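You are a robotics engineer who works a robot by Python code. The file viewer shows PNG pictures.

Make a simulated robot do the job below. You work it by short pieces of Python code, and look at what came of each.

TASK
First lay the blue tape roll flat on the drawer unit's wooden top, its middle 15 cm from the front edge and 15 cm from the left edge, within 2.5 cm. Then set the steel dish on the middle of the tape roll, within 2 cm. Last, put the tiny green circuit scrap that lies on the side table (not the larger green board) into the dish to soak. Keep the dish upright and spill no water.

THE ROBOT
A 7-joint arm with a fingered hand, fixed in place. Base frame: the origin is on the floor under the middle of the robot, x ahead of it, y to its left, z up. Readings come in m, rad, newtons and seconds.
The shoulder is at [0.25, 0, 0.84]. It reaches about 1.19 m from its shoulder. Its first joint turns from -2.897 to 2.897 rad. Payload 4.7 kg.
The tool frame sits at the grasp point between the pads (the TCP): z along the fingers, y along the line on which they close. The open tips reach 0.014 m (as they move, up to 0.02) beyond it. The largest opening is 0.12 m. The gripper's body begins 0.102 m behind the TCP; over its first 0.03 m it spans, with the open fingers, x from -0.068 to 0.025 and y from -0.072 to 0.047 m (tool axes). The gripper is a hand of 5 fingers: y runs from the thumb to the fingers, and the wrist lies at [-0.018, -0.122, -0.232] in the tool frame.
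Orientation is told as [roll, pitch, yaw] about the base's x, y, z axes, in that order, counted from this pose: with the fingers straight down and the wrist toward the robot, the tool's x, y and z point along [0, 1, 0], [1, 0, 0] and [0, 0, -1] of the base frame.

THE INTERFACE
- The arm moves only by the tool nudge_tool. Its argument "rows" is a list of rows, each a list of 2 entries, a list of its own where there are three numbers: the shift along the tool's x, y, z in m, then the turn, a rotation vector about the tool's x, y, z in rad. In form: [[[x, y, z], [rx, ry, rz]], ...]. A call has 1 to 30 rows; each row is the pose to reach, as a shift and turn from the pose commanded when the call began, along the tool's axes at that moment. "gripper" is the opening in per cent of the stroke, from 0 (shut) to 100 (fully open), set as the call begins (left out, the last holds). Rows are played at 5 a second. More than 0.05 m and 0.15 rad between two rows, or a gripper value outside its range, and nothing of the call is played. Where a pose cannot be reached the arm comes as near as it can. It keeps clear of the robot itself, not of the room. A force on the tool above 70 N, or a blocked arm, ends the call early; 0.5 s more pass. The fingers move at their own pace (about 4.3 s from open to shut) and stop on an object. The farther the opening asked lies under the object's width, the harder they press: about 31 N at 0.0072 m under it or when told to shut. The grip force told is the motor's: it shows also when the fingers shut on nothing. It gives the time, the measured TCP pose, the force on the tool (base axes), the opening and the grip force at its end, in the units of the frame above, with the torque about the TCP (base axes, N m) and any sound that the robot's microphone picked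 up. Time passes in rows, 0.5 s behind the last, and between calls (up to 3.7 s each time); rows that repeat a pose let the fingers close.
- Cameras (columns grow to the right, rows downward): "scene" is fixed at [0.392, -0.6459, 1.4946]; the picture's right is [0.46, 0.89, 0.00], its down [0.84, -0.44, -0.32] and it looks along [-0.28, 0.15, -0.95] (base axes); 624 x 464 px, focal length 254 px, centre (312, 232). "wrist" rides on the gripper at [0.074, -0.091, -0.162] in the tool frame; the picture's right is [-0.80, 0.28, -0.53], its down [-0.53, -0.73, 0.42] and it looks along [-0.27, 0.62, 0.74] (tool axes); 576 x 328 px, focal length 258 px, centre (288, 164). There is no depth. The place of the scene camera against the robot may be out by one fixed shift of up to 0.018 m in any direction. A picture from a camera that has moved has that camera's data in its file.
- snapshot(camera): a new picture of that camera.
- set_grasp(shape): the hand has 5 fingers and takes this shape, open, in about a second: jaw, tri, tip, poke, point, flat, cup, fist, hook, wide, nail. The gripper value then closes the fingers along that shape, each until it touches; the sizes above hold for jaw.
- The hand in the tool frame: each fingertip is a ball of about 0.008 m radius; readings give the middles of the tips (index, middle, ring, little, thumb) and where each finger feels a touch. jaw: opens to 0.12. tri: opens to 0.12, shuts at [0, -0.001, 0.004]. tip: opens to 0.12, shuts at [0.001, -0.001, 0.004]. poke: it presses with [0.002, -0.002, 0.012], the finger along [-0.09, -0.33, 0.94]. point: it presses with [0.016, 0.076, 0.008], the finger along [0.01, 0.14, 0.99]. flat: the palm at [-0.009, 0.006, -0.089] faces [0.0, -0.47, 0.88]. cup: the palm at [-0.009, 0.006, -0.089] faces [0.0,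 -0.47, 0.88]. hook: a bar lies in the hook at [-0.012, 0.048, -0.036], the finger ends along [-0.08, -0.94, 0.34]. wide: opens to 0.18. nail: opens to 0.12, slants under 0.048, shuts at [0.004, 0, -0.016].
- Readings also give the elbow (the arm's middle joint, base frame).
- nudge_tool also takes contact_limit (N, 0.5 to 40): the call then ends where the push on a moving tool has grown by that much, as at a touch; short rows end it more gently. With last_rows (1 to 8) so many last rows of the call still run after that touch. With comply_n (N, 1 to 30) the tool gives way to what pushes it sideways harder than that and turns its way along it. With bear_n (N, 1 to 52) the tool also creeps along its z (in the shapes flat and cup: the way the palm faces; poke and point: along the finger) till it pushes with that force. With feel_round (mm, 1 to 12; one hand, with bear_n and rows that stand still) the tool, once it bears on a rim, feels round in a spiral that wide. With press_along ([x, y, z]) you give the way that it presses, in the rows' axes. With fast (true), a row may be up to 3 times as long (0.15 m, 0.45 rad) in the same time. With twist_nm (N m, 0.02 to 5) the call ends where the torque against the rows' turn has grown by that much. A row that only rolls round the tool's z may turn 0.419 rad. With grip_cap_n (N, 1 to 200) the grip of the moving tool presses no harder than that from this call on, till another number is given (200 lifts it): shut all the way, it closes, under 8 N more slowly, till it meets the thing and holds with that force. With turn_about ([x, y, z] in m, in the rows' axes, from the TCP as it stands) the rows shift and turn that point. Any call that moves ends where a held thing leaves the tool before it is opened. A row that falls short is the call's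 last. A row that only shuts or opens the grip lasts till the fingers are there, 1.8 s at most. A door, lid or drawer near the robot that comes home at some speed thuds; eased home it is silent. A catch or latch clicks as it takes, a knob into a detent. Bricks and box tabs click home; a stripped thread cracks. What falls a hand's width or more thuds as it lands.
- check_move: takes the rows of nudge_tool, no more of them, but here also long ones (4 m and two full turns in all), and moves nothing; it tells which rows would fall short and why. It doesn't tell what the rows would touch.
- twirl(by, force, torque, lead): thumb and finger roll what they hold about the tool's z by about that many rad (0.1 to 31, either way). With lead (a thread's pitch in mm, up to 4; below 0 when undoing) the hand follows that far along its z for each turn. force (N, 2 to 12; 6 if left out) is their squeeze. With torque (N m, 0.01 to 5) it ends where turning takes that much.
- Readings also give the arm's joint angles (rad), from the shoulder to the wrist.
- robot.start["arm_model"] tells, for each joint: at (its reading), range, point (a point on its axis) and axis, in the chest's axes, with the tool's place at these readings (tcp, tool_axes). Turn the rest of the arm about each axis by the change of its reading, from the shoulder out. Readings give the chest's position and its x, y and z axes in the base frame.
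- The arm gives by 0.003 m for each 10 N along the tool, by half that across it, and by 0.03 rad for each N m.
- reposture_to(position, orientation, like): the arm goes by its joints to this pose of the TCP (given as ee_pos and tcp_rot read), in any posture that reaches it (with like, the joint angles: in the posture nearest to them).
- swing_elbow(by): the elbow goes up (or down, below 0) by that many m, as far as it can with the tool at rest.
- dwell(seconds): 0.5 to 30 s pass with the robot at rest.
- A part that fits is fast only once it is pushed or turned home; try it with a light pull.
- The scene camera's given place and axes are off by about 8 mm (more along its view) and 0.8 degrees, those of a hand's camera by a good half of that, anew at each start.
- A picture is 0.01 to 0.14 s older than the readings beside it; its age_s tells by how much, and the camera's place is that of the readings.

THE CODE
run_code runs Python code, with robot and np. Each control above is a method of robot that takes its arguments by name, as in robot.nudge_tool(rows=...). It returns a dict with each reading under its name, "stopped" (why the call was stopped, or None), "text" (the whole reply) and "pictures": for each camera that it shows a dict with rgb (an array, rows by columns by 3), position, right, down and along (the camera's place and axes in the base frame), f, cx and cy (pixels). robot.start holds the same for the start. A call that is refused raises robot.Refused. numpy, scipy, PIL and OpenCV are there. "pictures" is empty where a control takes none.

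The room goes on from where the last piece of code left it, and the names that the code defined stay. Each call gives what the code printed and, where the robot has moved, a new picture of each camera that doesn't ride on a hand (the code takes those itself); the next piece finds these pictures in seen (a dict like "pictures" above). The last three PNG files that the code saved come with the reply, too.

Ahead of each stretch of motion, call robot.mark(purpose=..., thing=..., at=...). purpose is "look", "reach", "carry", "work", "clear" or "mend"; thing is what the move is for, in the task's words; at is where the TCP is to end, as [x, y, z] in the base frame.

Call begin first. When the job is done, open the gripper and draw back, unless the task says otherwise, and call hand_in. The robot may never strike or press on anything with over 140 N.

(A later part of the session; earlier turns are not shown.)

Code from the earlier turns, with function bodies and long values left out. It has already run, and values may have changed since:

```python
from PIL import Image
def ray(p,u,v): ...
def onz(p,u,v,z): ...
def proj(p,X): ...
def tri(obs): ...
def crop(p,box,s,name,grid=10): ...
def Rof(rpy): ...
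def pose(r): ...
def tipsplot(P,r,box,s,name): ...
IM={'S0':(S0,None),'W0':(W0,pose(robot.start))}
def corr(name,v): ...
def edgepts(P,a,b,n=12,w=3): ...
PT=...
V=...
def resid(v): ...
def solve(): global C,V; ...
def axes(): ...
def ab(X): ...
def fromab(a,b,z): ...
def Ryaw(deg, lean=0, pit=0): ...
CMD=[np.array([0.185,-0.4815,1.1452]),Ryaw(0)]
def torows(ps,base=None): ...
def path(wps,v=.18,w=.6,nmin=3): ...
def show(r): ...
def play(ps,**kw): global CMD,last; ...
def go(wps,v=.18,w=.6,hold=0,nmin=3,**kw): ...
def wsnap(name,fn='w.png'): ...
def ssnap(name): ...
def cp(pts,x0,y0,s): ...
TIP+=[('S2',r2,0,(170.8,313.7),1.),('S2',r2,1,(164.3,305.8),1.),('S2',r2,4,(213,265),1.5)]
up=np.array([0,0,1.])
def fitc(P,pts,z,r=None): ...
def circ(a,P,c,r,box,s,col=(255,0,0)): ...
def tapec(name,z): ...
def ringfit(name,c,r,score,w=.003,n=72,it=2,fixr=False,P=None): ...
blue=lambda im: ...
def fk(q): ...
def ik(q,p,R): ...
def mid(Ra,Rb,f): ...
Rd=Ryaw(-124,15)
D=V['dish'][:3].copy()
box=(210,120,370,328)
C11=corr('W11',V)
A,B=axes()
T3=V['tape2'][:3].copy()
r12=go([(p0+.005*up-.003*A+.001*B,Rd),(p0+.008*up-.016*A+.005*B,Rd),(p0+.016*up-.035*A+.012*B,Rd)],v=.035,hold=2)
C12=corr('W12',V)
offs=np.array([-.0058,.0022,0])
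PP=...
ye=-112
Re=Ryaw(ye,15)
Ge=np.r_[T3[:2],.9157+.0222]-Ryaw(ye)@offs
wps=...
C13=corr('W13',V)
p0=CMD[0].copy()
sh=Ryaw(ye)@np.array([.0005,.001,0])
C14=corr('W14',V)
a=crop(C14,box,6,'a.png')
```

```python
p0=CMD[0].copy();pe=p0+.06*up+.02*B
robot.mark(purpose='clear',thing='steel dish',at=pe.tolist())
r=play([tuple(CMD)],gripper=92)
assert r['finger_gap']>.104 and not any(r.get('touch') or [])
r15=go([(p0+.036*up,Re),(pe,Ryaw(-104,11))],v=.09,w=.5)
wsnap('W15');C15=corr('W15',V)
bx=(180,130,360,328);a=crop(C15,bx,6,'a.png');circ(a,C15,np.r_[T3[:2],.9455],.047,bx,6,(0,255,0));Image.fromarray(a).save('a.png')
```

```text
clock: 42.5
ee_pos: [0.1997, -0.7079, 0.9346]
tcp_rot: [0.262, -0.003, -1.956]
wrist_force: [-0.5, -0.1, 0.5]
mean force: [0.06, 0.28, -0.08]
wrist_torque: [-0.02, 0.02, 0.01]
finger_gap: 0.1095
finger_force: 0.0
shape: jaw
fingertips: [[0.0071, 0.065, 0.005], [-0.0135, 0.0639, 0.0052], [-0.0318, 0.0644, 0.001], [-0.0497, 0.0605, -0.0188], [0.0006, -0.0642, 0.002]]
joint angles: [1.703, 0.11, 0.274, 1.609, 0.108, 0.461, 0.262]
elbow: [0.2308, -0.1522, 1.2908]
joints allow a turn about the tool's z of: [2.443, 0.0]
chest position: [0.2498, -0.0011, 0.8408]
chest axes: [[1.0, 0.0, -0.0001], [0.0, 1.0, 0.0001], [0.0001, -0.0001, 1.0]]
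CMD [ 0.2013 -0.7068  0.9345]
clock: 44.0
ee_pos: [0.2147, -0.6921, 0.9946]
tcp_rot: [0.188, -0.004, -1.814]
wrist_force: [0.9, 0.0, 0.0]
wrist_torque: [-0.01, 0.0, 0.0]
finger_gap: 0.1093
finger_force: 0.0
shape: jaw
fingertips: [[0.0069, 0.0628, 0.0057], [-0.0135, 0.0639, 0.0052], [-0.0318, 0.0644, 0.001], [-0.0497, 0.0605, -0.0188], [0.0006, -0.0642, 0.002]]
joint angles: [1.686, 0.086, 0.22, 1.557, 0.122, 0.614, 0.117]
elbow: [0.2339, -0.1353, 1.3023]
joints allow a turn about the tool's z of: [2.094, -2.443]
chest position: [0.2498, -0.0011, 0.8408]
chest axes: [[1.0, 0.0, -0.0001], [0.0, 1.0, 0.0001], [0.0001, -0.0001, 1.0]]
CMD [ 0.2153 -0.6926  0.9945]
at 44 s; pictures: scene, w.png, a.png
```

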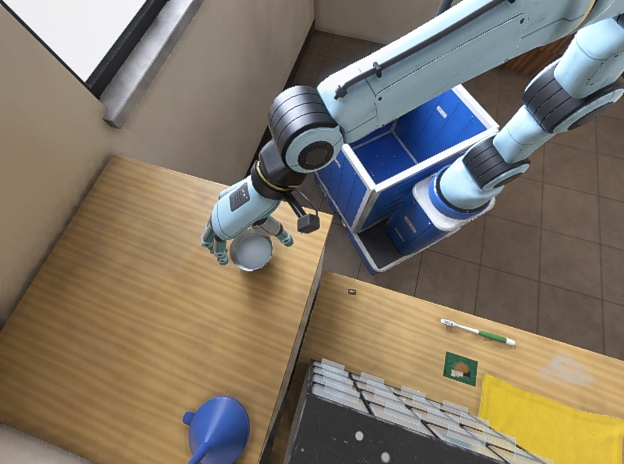

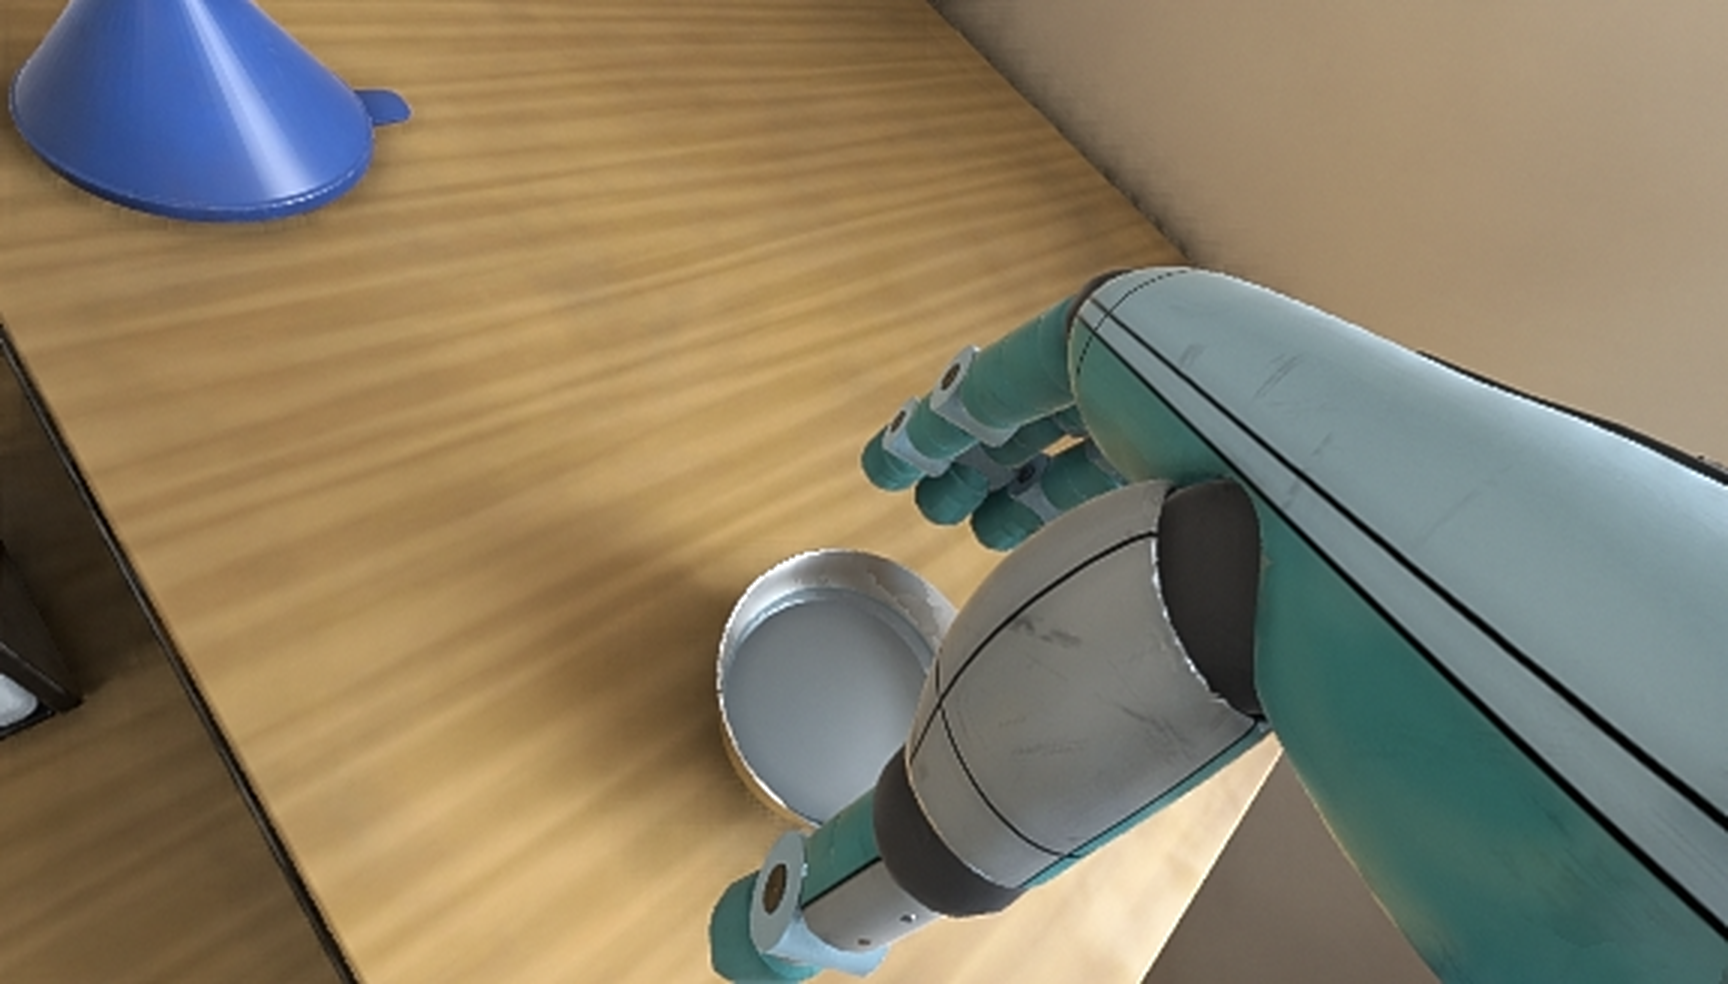

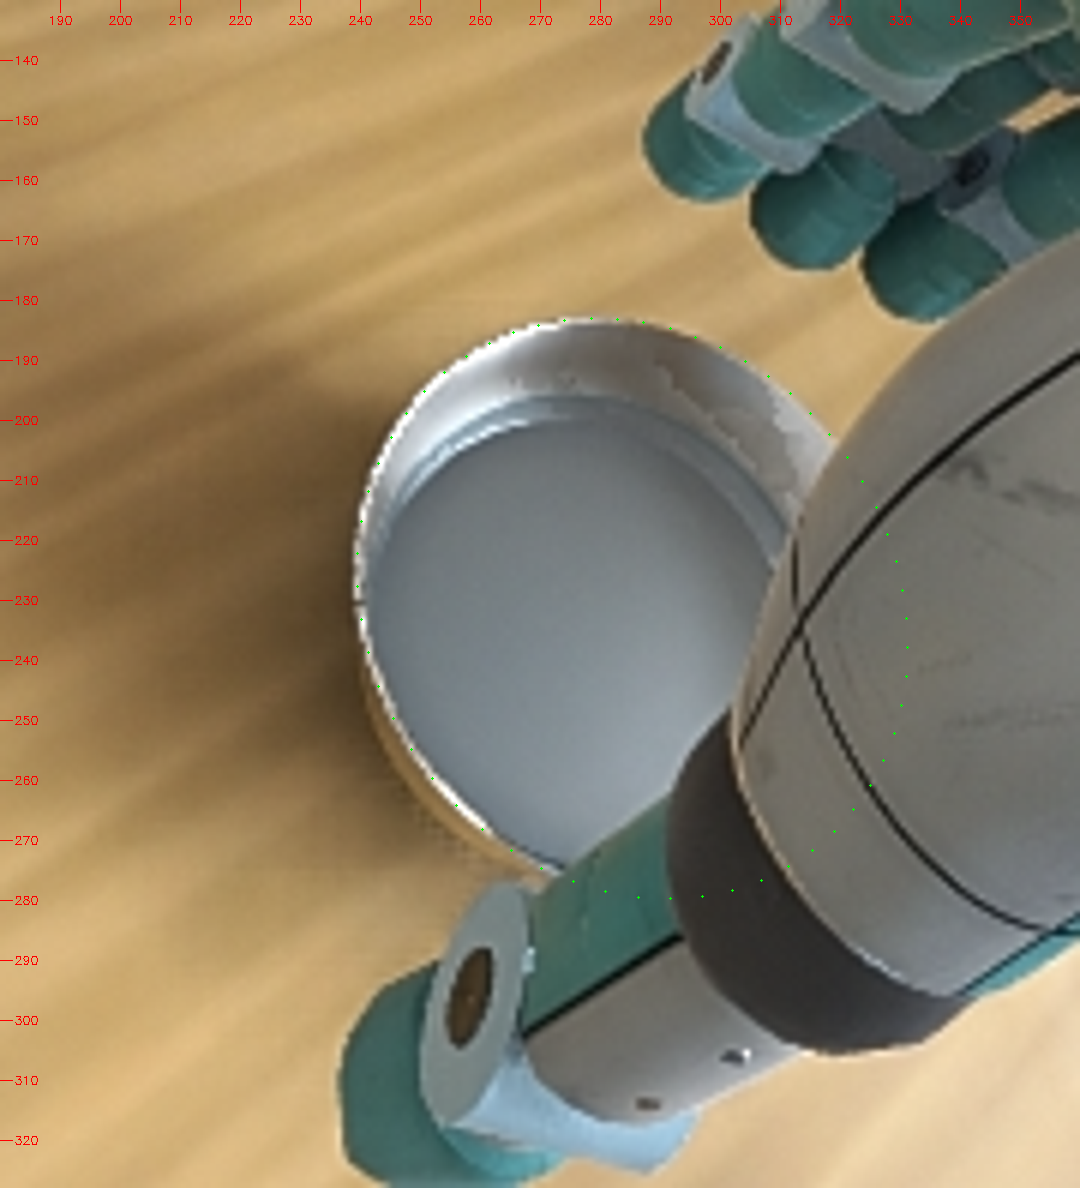

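```python
k=cp([(565,828),(270,705),(322,208),(600,335)],350,275,18)
PT['sc1'][1]['W12']=k[0];PT['sc2'][1]['W12']=k[1]
PT['h1'][1]['W10']=(263.3,155.3);PT['h2'][1]['W10']=(217.3,212);PT['h1'][1]['W12']=(230.3,135.5)
solve()
zs=V['st'][2];K=np.array([onz(C['W12'],*uv,zs+.0016) for uv in k]);print(K,np.linalg.norm(K-np.roll(K,1,0),axis=1))
SC=K.mean(0);lg=(K[0]+K[1]-K[2]-K[3]);ys=np.degrees(np.arctan2(lg[1],lg[0]))-90;print(SC,ab(SC),ys)
Rs=Ryaw(ys);Ps=np.r_[SC[:2],zs+.04]-Rs@np.array([.004,0,0])
sa=ab(Ps);Rc=CMD[1]
wps=[(fromab(.145,.0,.99),mid(Rc,Rs,.42)),(fromab(sa[0],sa[1]-.002,.94),mid(Rc,Rs,.8)),(fromab(sa[0],sa[1]+.004,.87),Rs),(Ps,Rs)]
ps=path(wps,v=.15,w=.6);q=r15['joint angles']
bb=np.array([[x,y,z] for x in(-.068,.028) for y in(-.072,.07) for z in(-.154,-.02)]+[[-.06,-.122,-.232]])
for p,R in ps+[(Ps-.045*up,Rs)]:
    q=ik(q,p,R);X=ab(p+bb@R.T);lo=X[X[:,2]<.905];print(ab(p),q.round(2),lo[:,1].min().round(3) if len(lo) else None)
print(robot.check_move(rows=torows(ps+[(Ps-.045*up,Rs)]))['text'])
```

```text
sp [-0.0171 -0.0001 -0.0202] [0.0021 0.0023 0.0013]
sr [-0.0145 -0.0049 -0.0046] [0.0037 0.0034 0.0024]
wp [-0.0002 -0.001  -0.0007] [0.0007 0.0009 0.0009]
wr [ 0.0011 -0.0064  0.0001] [0.002  0.0017 0.0022]
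du [ 0.1941 -0.5003  0.8968 -0.7811] [0.001  0.0008 0.0011 0.0024]
st [ 0.282  -0.5662  0.7494 -0.7838] [0.0011 0.001  0.0013 0.0031]
dish [ 0.4565 -0.6323  0.782   0.047 ] [0.0007 0.0008 0.0013 0.0002]
tape [ 0.2173 -0.839   0.9155  0.0313] [0.0007 0.0008 0.0011 0.0002]
core [0.0204] [0.0002]
Pb1 [ 0.6155 -0.388   0.7509] [0.0018 0.0015 0.0016]
Pb2 [ 0.6722 -0.332   0.7509] [0.0021 0.0016 0.0016]
Pb3 [ 0.7143 -0.3736  0.7511] [0.0021 0.0016 0.0016]
Pb4 [ 0.6574 -0.43    0.751 ] [0.0018 0.0015 0.0016]
Pg1 [ 0.6164 -0.2869  0.7562] [0.0026 0.0019 0.0035]
Pg2 [ 0.6656 -0.2383  0.757 ] [0.0029 0.0022 0.0036]
Pscrap [ 0.3731 -0.5276  0.751 ] [0.0013 0.0012 0.0016]
tapeb [ 0.2171 -0.8389  0.8968  0.0313] [0.0007 0.0008 0.0011 0.0003]
dishb [ 0.4565 -0.6323  0.7549  0.039 ] [0.0007 0.0008 0.0019 0.0005]
dishw [ 0.4565 -0.6323  0.7618  0.0416] [0.0007 0.0008 0.0018 0.0005]
tape2 [ 0.1949 -0.7056  0.9156  0.0313] [0.0008 0.0008 0.0011 0.0003]
core2 [0.0204] [0.0002]
tapeb2 [ 0.1948 -0.7056  0.8969  0.0313] [0.0008 0.0008 0.0011 0.0003]
Psc1 [ 0.3726 -0.5148  0.7517] [0.001  0.0008 0.0014]
Psc2 [ 0.385  -0.5234  0.7511] [0.001  0.0008 0.0014]
Ph1 [ 0.4748 -0.678   0.7953] [0.0008 0.0012 0.0018]
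Ph2 [ 0.5139 -0.6383  0.7949] [0.0007 0.0012 0.0025]
rms 0.4276538872048807 3.150036046613973
[[ 0.3722 -0.5148  0.751 ]
 [ 0.3848 -0.5234  0.751 ]
 [ 0.372  -0.5416  0.751 ]
 [ 0.3595 -0.5326  0.751 ]] [0.0219 0.0152 0.0223 0.0153]
[ 0.3721 -0.5281  0.751 ] [0.146  0.1056 0.751 ] -35.25432156765779
[ 0.1501 -0.1161  0.9945] [1.68 0.08 0.22 1.57 0.15 0.61 0.08] None
[ 0.149  -0.1008  0.9944] [ 1.68  0.05  0.23  1.59  0.19  0.61 -0.01] None
[ 0.1477 -0.0781  0.9939] [ 1.67  0.02  0.24  1.62  0.26  0.61 -0.14] None
[ 0.1464 -0.0519  0.993 ] [ 1.66 -0.02  0.25  1.66  0.34  0.62 -0.29] None
[ 0.1455 -0.0258  0.9917] [ 1.64 -0.06  0.26  1.69  0.41  0.64 -0.43] None
[ 0.145  -0.0002  0.99  ] [ 1.63 -0.09  0.27  1.71  0.47  0.66 -0.57] None
[0.1451 0.0281 0.9849] [ 1.61 -0.12  0.29  1.74  0.52  0.68 -0.69] None
[0.1456 0.0585 0.9741] [ 1.58 -0.15  0.31  1.78  0.57  0.7  -0.81] None
[0.1463 0.0843 0.9594] [ 1.55 -0.17  0.33  1.81  0.62  0.7  -0.94] None
[0.1467 0.0989 0.9425] [ 1.54 -0.18  0.36  1.82  0.66  0.72 -1.07] None
[0.1467 0.1028 0.9202] [ 1.54 -0.16  0.39  1.82  0.71  0.75 -1.23] None
[0.1467 0.1052 0.8899] [ 1.54 -0.14  0.43  1.82  0.76  0.76 -1.39] None
[0.1467 0.1057 0.8608] [ 1.54 -0.13  0.47  1.83  0.81  0.73 -1.48] 0.027
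[0.1467 0.1051 0.8335] [ 1.55 -0.12  0.5   1.84  0.86  0.69 -1.54] 0.026
[0.1467 0.1038 0.8103] [ 1.55 -0.11  0.54  1.84  0.9   0.66 -1.6 ] 0.025
[0.1467 0.1023 0.7949] [ 1.55 -0.1   0.56  1.84  0.93  0.65 -1.65] 0.023
[0.1467 0.1017 0.7894] [ 1.55 -0.1   0.57  1.83  0.94  0.64 -1.66] 0.023
[0.1467 0.1017 0.7444] [ 1.55 -0.07  0.65  1.82  1.05  0.59 -1.79] 0.023
every row is in reach
fingertips at the last pose, as now bent (base frame): [[0.424, -0.562, 0.74], [0.414, -0.579, 0.74], [0.403, -0.594, 0.744], [0.389, -0.606, 0.764], [0.317, -0.494, 0.742]]
at 44 s; pictures: scene
```

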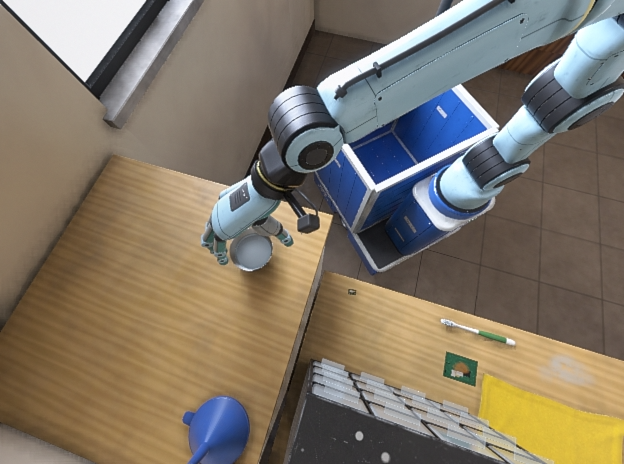

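```python
robot.mark(purpose='reach',thing='tiny green circuit scrap',at=[float(Ps[0]),float(Ps[1]),float(zs)])
last=robot.set_grasp(shape='nail');show(last)
Ps[2]=zs+.022;wps[-1]=(Ps,Rs)
r16=go(wps,v=.15,w=.6,gripper=21)
wsnap('W16');C16=corr('W16',V)
tipsplot(C16,r16,(235,160,345,280),10,'a.png')
```

```text
clock: 44.9
ee_pos: [0.2147, -0.6921, 0.9948]
tcp_rot: [0.19, -0.002, -1.816]
wrist_force: [0.0, -0.3, -0.6]
wrist_torque: [0.0, 0.0, 0.01]
finger_gap: 0.1101
finger_force: 0.1
shape: nail
fingertips: [[-0.0001, 0.0676, 0.0027], [-0.0097, -0.004, -0.0512], [-0.0301, -0.0093, -0.0594], [-0.0432, -0.0105, -0.0685], [-0.0001, -0.0694, 0.0023]]
joint angles: [1.686, 0.086, 0.22, 1.557, 0.124, 0.614, 0.117]
elbow: [0.2339, -0.1353, 1.3023]
chest position: [0.2498, -0.0011, 0.8408]
chest axes: [[1.0, 0.0, -0.0001], [0.0, 1.0, 0.0001], [0.0001, -0.0001, 1.0]]
clock: 49.0
ee_pos: [0.3678, -0.5324, 0.773]
tcp_rot: [0.002, 0.002, -0.614]
wrist_force: [-0.7, -0.6, 0.0]
wrist_torque: [-0.01, -0.01, 0.01]
finger_gap: 0.0252
finger_force: 0.2
shape: nail
fingertips: [[0.0029, 0.0209, -0.0146], [-0.0112, -0.0044, -0.0555], [-0.0307, -0.0083, -0.0661], [-0.0434, -0.0104, -0.073], [0.0027, -0.0221, -0.0157]]
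joint angles: [1.553, -0.066, 0.562, 1.85, 0.981, 0.623, -1.71]
elbow: [0.2531, -0.1374, 1.2775]
joints allow a turn about the tool's z of: [0.698, -2.094]
chest position: [0.2498, -0.0011, 0.8408]
chest axes: [[1.0, 0.0, -0.0001], [0.0, 1.0, 0.0001], [0.0001, -0.0001, 1.0]]
CMD [ 0.3698 -0.5314  0.7714]
at 49 s; pictures: scene, w.png, a.png
```

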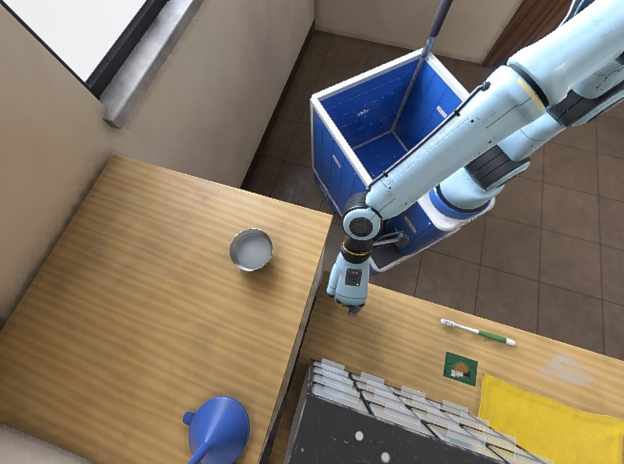

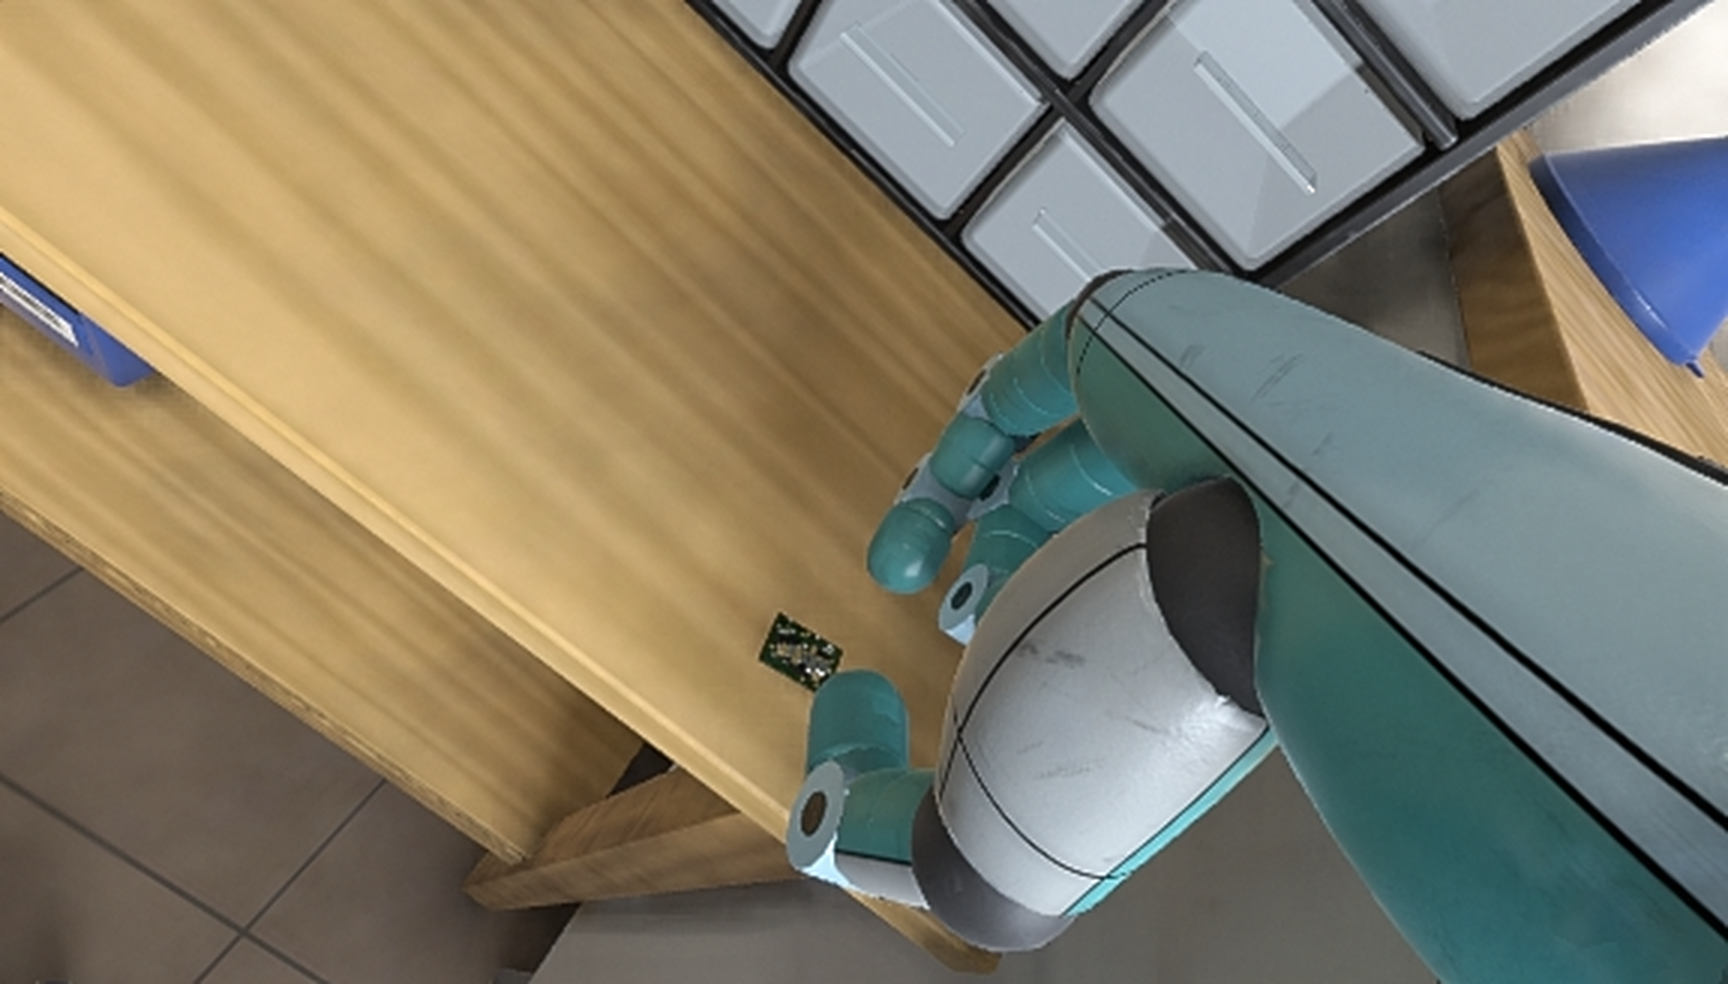

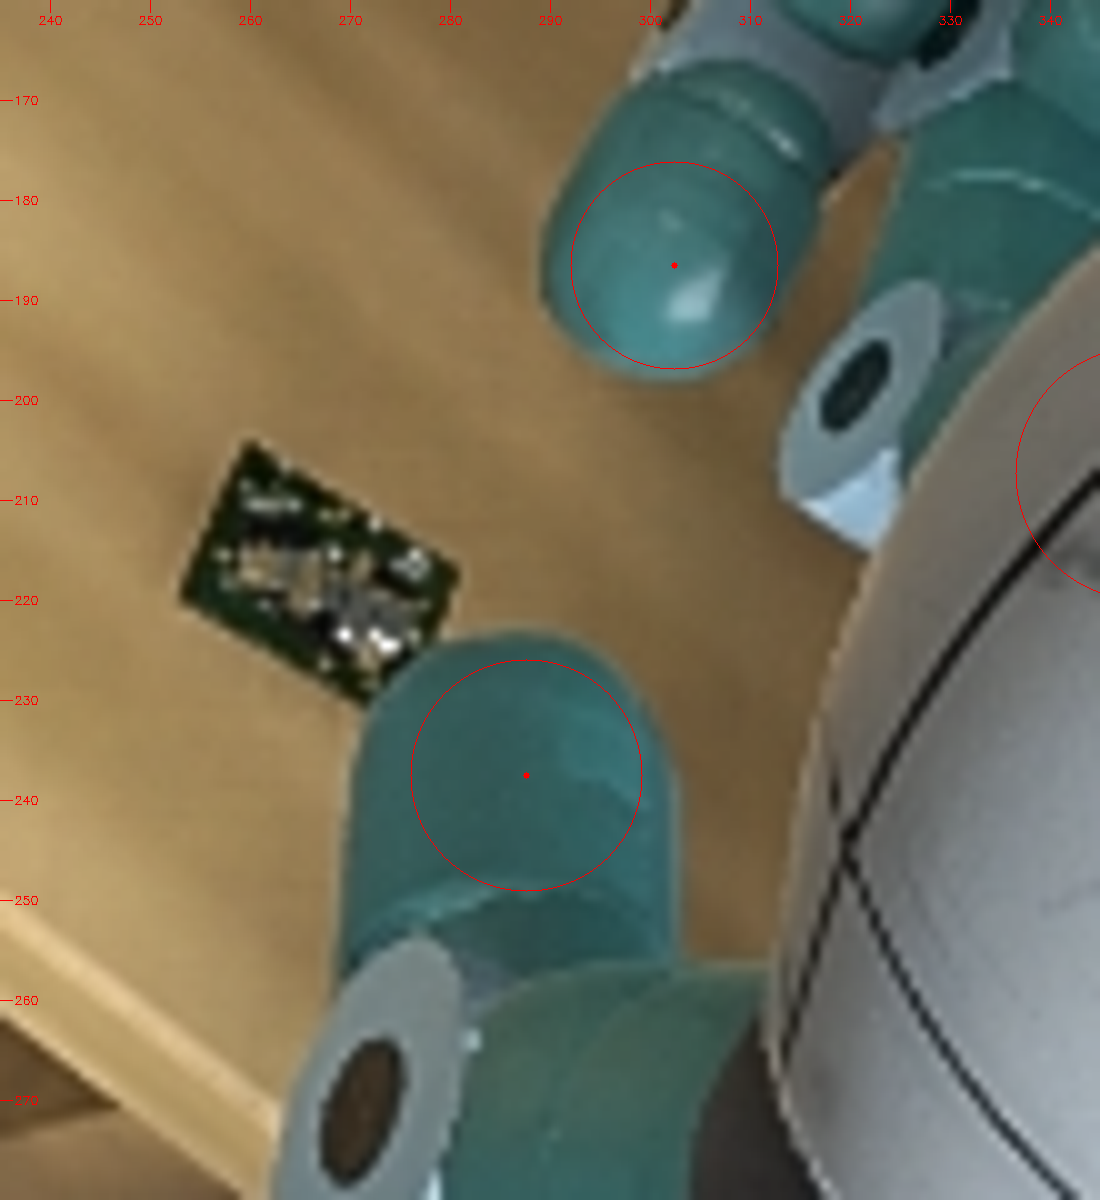

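```python
k2=cp([(177,600),(248,438),(462,570)],235,160,10)
PT['sc1'][1]['W16']=k2[0];PT['sc2'][1]['W16']=k2[1];PT['sc3']=('zb',{'W12':k[2],'W16':k2[2]})
TIP+=[('W16',r16,0,(301.5,186),1.),('W16',r16,4,(286.5,239),1.5)]
solve();zs=V['st'][2]
p,R=pose(r16)
K2=np.array([onz(C['W16'],*uv,zs+.0016) for uv in k2]);S2=(K2[0]+K2[2])/2
pw=IM['W16'][0]['position']-R@np.array([.0743,-.0913,-.162])
print(S2,p,pw,R.T@(S2-p),R.T@(S2-pw),R.T@(S2-CMD[0]),R.T@(K2[1]-K2[2]))
for n in IM:
    if IM[n][1] is not None:print(n,IM[n][1][1].T@(IM[n][0]['position']-IM[n][1][0]))
```

```text
sp [-0.0172 -0.0004 -0.0198] [0.002  0.0022 0.0012]
sr [-0.0137 -0.0051 -0.005 ] [0.0035 0.0032 0.0023]
wp [-0.0003 -0.0012 -0.0008] [0.0006 0.0007 0.0009]
wr [ 0.0006 -0.0061  0.0002] [0.0017 0.0016 0.0021]
du [ 0.194  -0.5001  0.897  -0.7812] [0.0009 0.0007 0.001  0.0023]
st [ 0.2823 -0.5661  0.7499 -0.7837] [0.0008 0.0008 0.001  0.003 ]
dish [ 0.4566 -0.632   0.7823  0.047 ] [0.0006 0.0007 0.0012 0.0002]
tape [ 0.2172 -0.8388  0.9157  0.0313] [0.0006 0.0007 0.001  0.0002]
core [0.0204] [0.0002]
Pb1 [ 0.6158 -0.3878  0.7514] [0.0016 0.0014 0.0014]
Pb2 [ 0.6725 -0.3318  0.7514] [0.0018 0.0015 0.0014]
Pb3 [ 0.7146 -0.3734  0.7516] [0.0018 0.0015 0.0014]
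Pb4 [ 0.6577 -0.4298  0.7515] [0.0016 0.0014 0.0014]
Pg1 [ 0.6167 -0.2866  0.7566] [0.0024 0.0018 0.0034]
Pg2 [ 0.6659 -0.238   0.7575] [0.0027 0.0021 0.0035]
Pscrap [ 0.3733 -0.5274  0.7515] [0.0012 0.0011 0.0014]
tapeb [ 0.2171 -0.8388  0.897   0.0313] [0.0006 0.0007 0.001  0.0003]
dishb [ 0.4566 -0.6321  0.7553  0.039 ] [0.0006 0.0007 0.0018 0.0005]
dishw [ 0.4566 -0.6321  0.7622  0.0416] [0.0006 0.0007 0.0017 0.0005]
tape2 [ 0.1948 -0.7054  0.9157  0.0313] [0.0007 0.0007 0.001  0.0003]
core2 [0.0204] [0.0002]
tapeb2 [ 0.1948 -0.7054  0.8971  0.0313] [0.0007 0.0007 0.001  0.0003]
Psc1 [ 0.3729 -0.5145  0.7519] [0.0005 0.0006 0.001 ]
Psc2 [ 0.3855 -0.5233  0.7519] [0.0005 0.0006 0.001 ]
Ph1 [ 0.4749 -0.6778  0.7955] [0.0007 0.0012 0.0017]
Ph2 [ 0.514  -0.6381  0.7952] [0.0006 0.0011 0.0024]
Psc3 [ 0.3725 -0.5413  0.7516] [0.0006 0.0006 0.0011]
rms 0.426814265661881 3.1165906788462254
[ 0.3728 -0.5279  0.7515] [ 0.3678 -0.5324  0.773 ] [ 0.3684 -0.5323  0.7721] [0.0065 0.0015 0.0215] [0.006  0.0011 0.0206] [0.0045 0.0005 0.0199] [0.022  0.0005 0.    ]
W0 [ 0.0743 -0.0918 -0.162 ]
W1 [ 0.0743 -0.0917 -0.162 ]
W2 [ 0.0735 -0.0933 -0.1636]
W3 [ 0.0744 -0.0904 -0.1619]
W4 [ 0.0721 -0.0898 -0.1615]
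W5 [ 0.0755 -0.0902 -0.1632]
W6 [ 0.0725 -0.0886 -0.1626]
W7 [ 0.074  -0.0898 -0.163 ]
W8 [ 0.0739 -0.0899 -0.1631]
W9 [ 0.0734 -0.0902 -0.1633]
W10 [ 0.0742 -0.0922 -0.1621]
W11 [ 0.0742 -0.0919 -0.1623]
W12 [ 0.0739 -0.0887 -0.1624]
W13 [ 0.0739 -0.0908 -0.1621]
W14 [ 0.0743 -0.0903 -0.1627]
W15 [ 0.075  -0.0906 -0.162 ]
W16 [ 0.0748 -0.0908 -0.1611]
at 49 s; pictures: none, as the robot has not moved
```

```python
Pn=CMD[0]+Rs@np.array([.002,.0013,0]);Pn[2]=.748
robot.mark(purpose='reach',thing='tiny green circuit scrap',at=[float(Pn[0]),float(Pn[1]),.743])
r=go([(Pn,Rs)],v=.05)
r17=play([tuple(CMD)]*4,bear_n=3)
wsnap('W17');C17=corr('W17',V)
tipsplot(C17,r17,(235,160,345,280),10,'a.png')
```

```text
clock: 50.2
ee_pos: [0.3703, -0.5297, 0.7485]
tcp_rot: [0.001, 0.002, -0.614]
wrist_force: [0.5, 0.1, -0.4]
wrist_torque: [0.01, -0.01, 0.01]
finger_gap: 0.0252
finger_force: 0.1
shape: nail
fingertips: [[0.0029, 0.0209, -0.0146], [-0.0112, -0.0044, -0.0555], [-0.0307, -0.0083, -0.0661], [-0.0434, -0.0104, -0.073], [0.0027, -0.0221, -0.0157]]
joint angles: [1.548, -0.059, 0.607, 1.843, 1.038, 0.595, -1.777]
elbow: [0.2515, -0.1483, 1.266]
joints allow a turn about the tool's z of: [3.142, -2.094]
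chest position: [0.2498, -0.0011, 0.8408]
chest axes: [[1.0, 0.0, -0.0001], [0.0, 1.0, 0.0001], [0.0001, -0.0001, 1.0]]
CMD [ 0.372  -0.5305  0.748 ]
clock: 51.6
ee_pos: [0.371, -0.5303, 0.7432]
tcp_rot: [0.001, 0.002, -0.614]
wrist_force: [-0.5, 0.1, -1.1]
mean force: [0.04, 0.05, 0.01]
wrist_torque: [0.03, -0.05, 0.01]
finger_gap: 0.0252
finger_force: 0.0
shape: nail
fingertips: [[0.0029, 0.0209, -0.0146], [-0.0112, -0.0044, -0.0555], [-0.0307, -0.0083, -0.0661], [-0.0434, -0.0104, -0.073], [0.0027, -0.0221, -0.0157]]
joint angles: [1.548, -0.058, 0.62, 1.84, 1.052, 0.59, -1.792]
elbow: [0.2517, -0.1528, 1.2677]
joints allow a turn about the tool's z of: [3.142, -2.094]
chest position: [0.2498, -0.0011, 0.8408]
chest axes: [[1.0, 0.0, -0.0001], [0.0, 1.0, 0.0001], [0.0001, -0.0001, 1.0]]
CMD [ 0.371  -0.5303  0.7432]
at 52 s; pictures: scene, w.png, a.png
```

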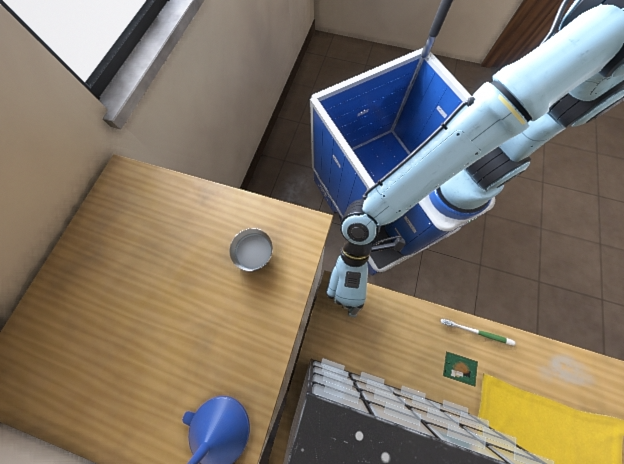

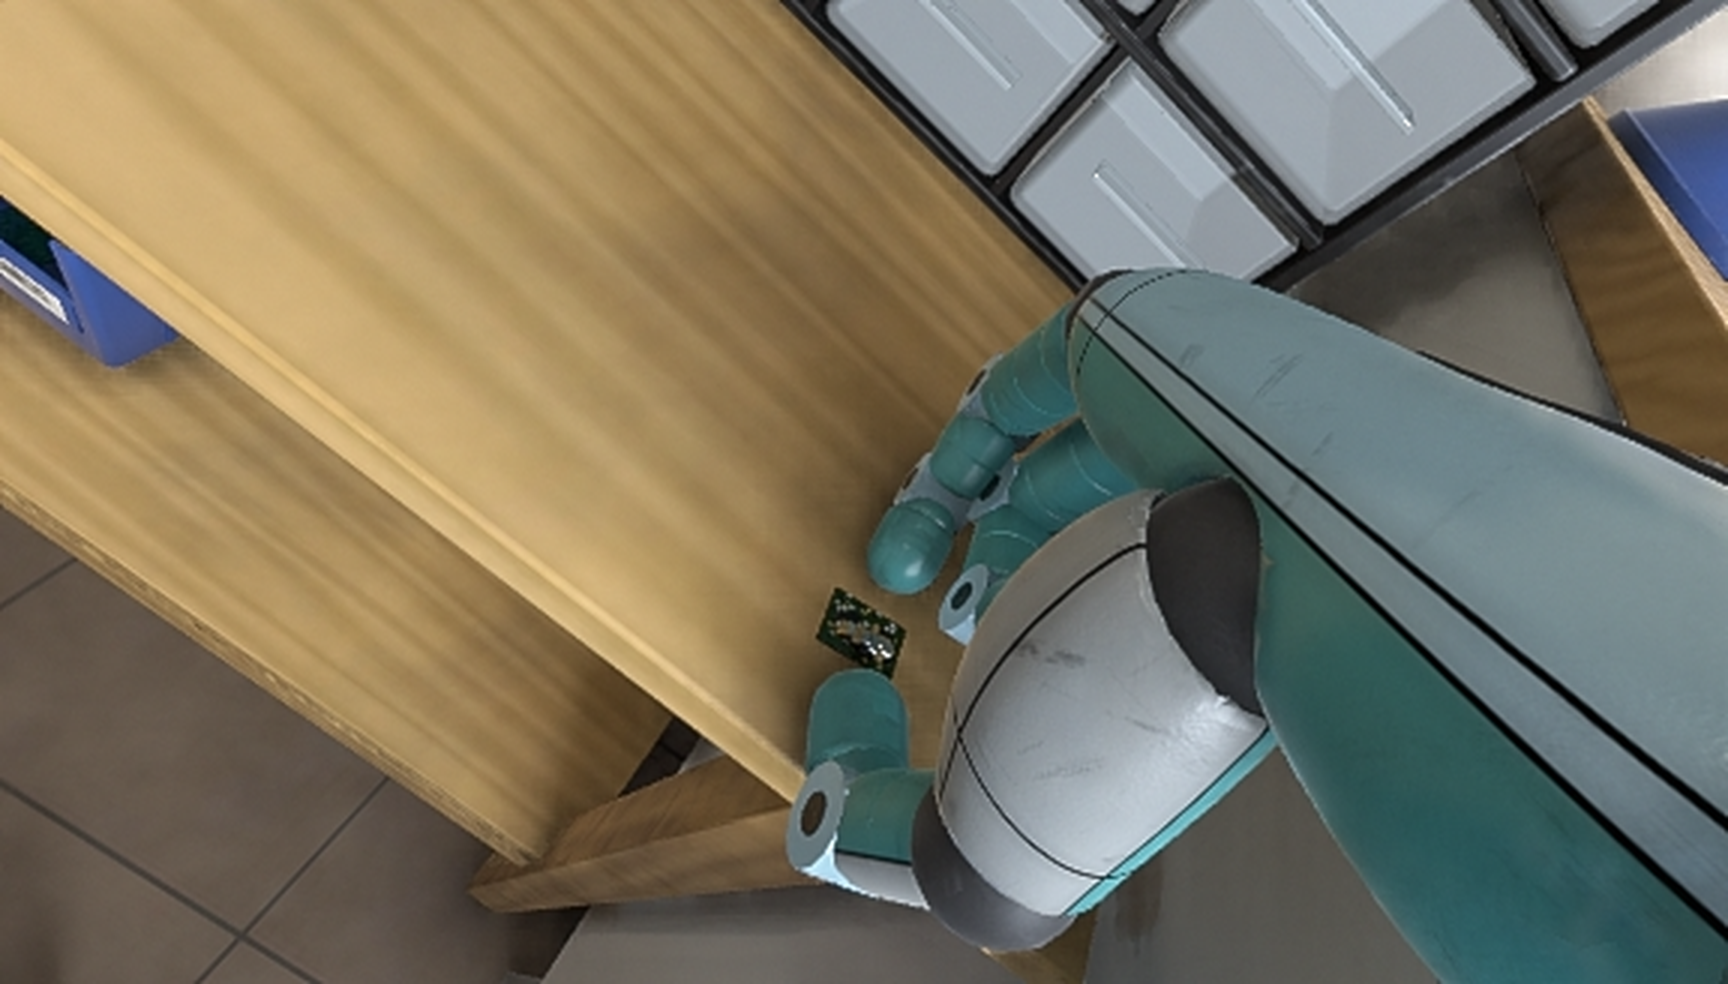

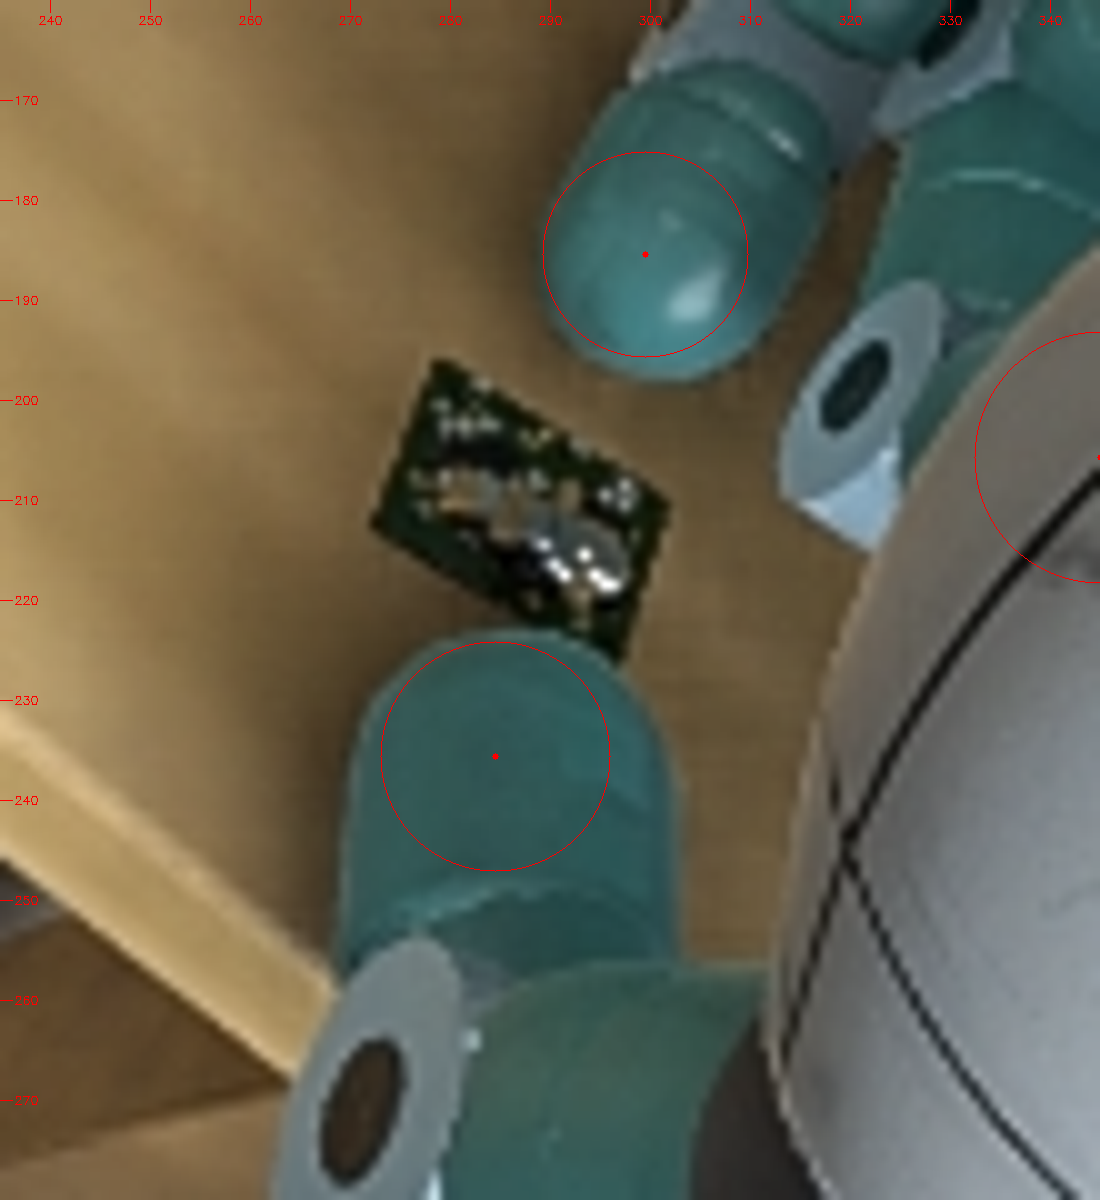

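```python
r=play([tuple(CMD)]*6,bear_n=3)
if r['wrist_force'][2]>1.8 or r['mean force'][2]>1.8:
    r18=play([tuple(CMD)]*6,bear_n=3,gripper=0,grip_cap_n=5)
wsnap('W18');C18=corr('W18',V)
crop(C18,(235,160,345,280),10,'a.png')
```

```text
clock: 53.0
ee_pos: [0.371, -0.5304, 0.7427]
tcp_rot: [0.001, 0.0, -0.614]
wrist_force: [1.7, 0.2, 3.6]
mean force: [0.48, 0.34, 2.63]
wrist_torque: [-0.03, -0.08, -0.01]
finger_gap: 0.0255
finger_force: 0.0
shape: nail
fingertips: [[0.0029, 0.0209, -0.0146], [-0.0112, -0.0044, -0.0555], [-0.0307, -0.0083, -0.0661], [-0.0434, -0.0104, -0.073], [0.0027, -0.0221, -0.0157]]
touch: [[0.0074, 0.0158, -0.0071], -, -, -, -]
joint angles: [1.548, -0.058, 0.623, 1.84, 1.056, 0.59, -1.798]
elbow: [0.2517, -0.1528, 1.2677]
joints allow a turn about the tool's z of: [3.142, -2.094]
chest position: [0.2497, -0.001, 0.8408]
chest axes: [[1.0, 0.0, 0.0], [0.0, 1.0, 0.0], [0.0, 0.0, 1.0]]
CMD [ 0.371  -0.5304  0.7427]
clock: 55.4
ee_pos: [0.3705, -0.5301, 0.743]
tcp_rot: [0.001, 0.002, -0.614]
wrist_force: [-0.4, -0.1, 3.5]
mean force: [0.2, -0.69, 2.28]
wrist_torque: [0.05, 0.05, 0.01]
finger_gap: 0.0084
finger_force: 4.8
shape: nail
fingertips: [[0.0041, 0.0105, -0.0146], [-0.0096, -0.0043, -0.0668], [-0.0292, -0.0074, -0.0756], [-0.0433, -0.0086, -0.0822], [0.0021, -0.0158, -0.0157]]
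touch: [[0.001, 0.0047, -0.0084], -, -, -, [0.0002, -0.01, -0.0077]]
joint angles: [1.548, -0.059, 0.621, 1.84, 1.052, 0.59, -1.794]
elbow: [0.2517, -0.1528, 1.2677]
joints allow a turn about the tool's z of: [3.142, -2.094]
chest position: [0.2497, -0.0011, 0.8408]
chest axes: [[1.0, -0.0001, 0.0], [0.0001, 1.0, 0.0], [0.0, 0.0, 1.0]]
CMD [ 0.3705 -0.5301  0.743 ]
at 55 s; pictures: scene, w.png, a.png
```

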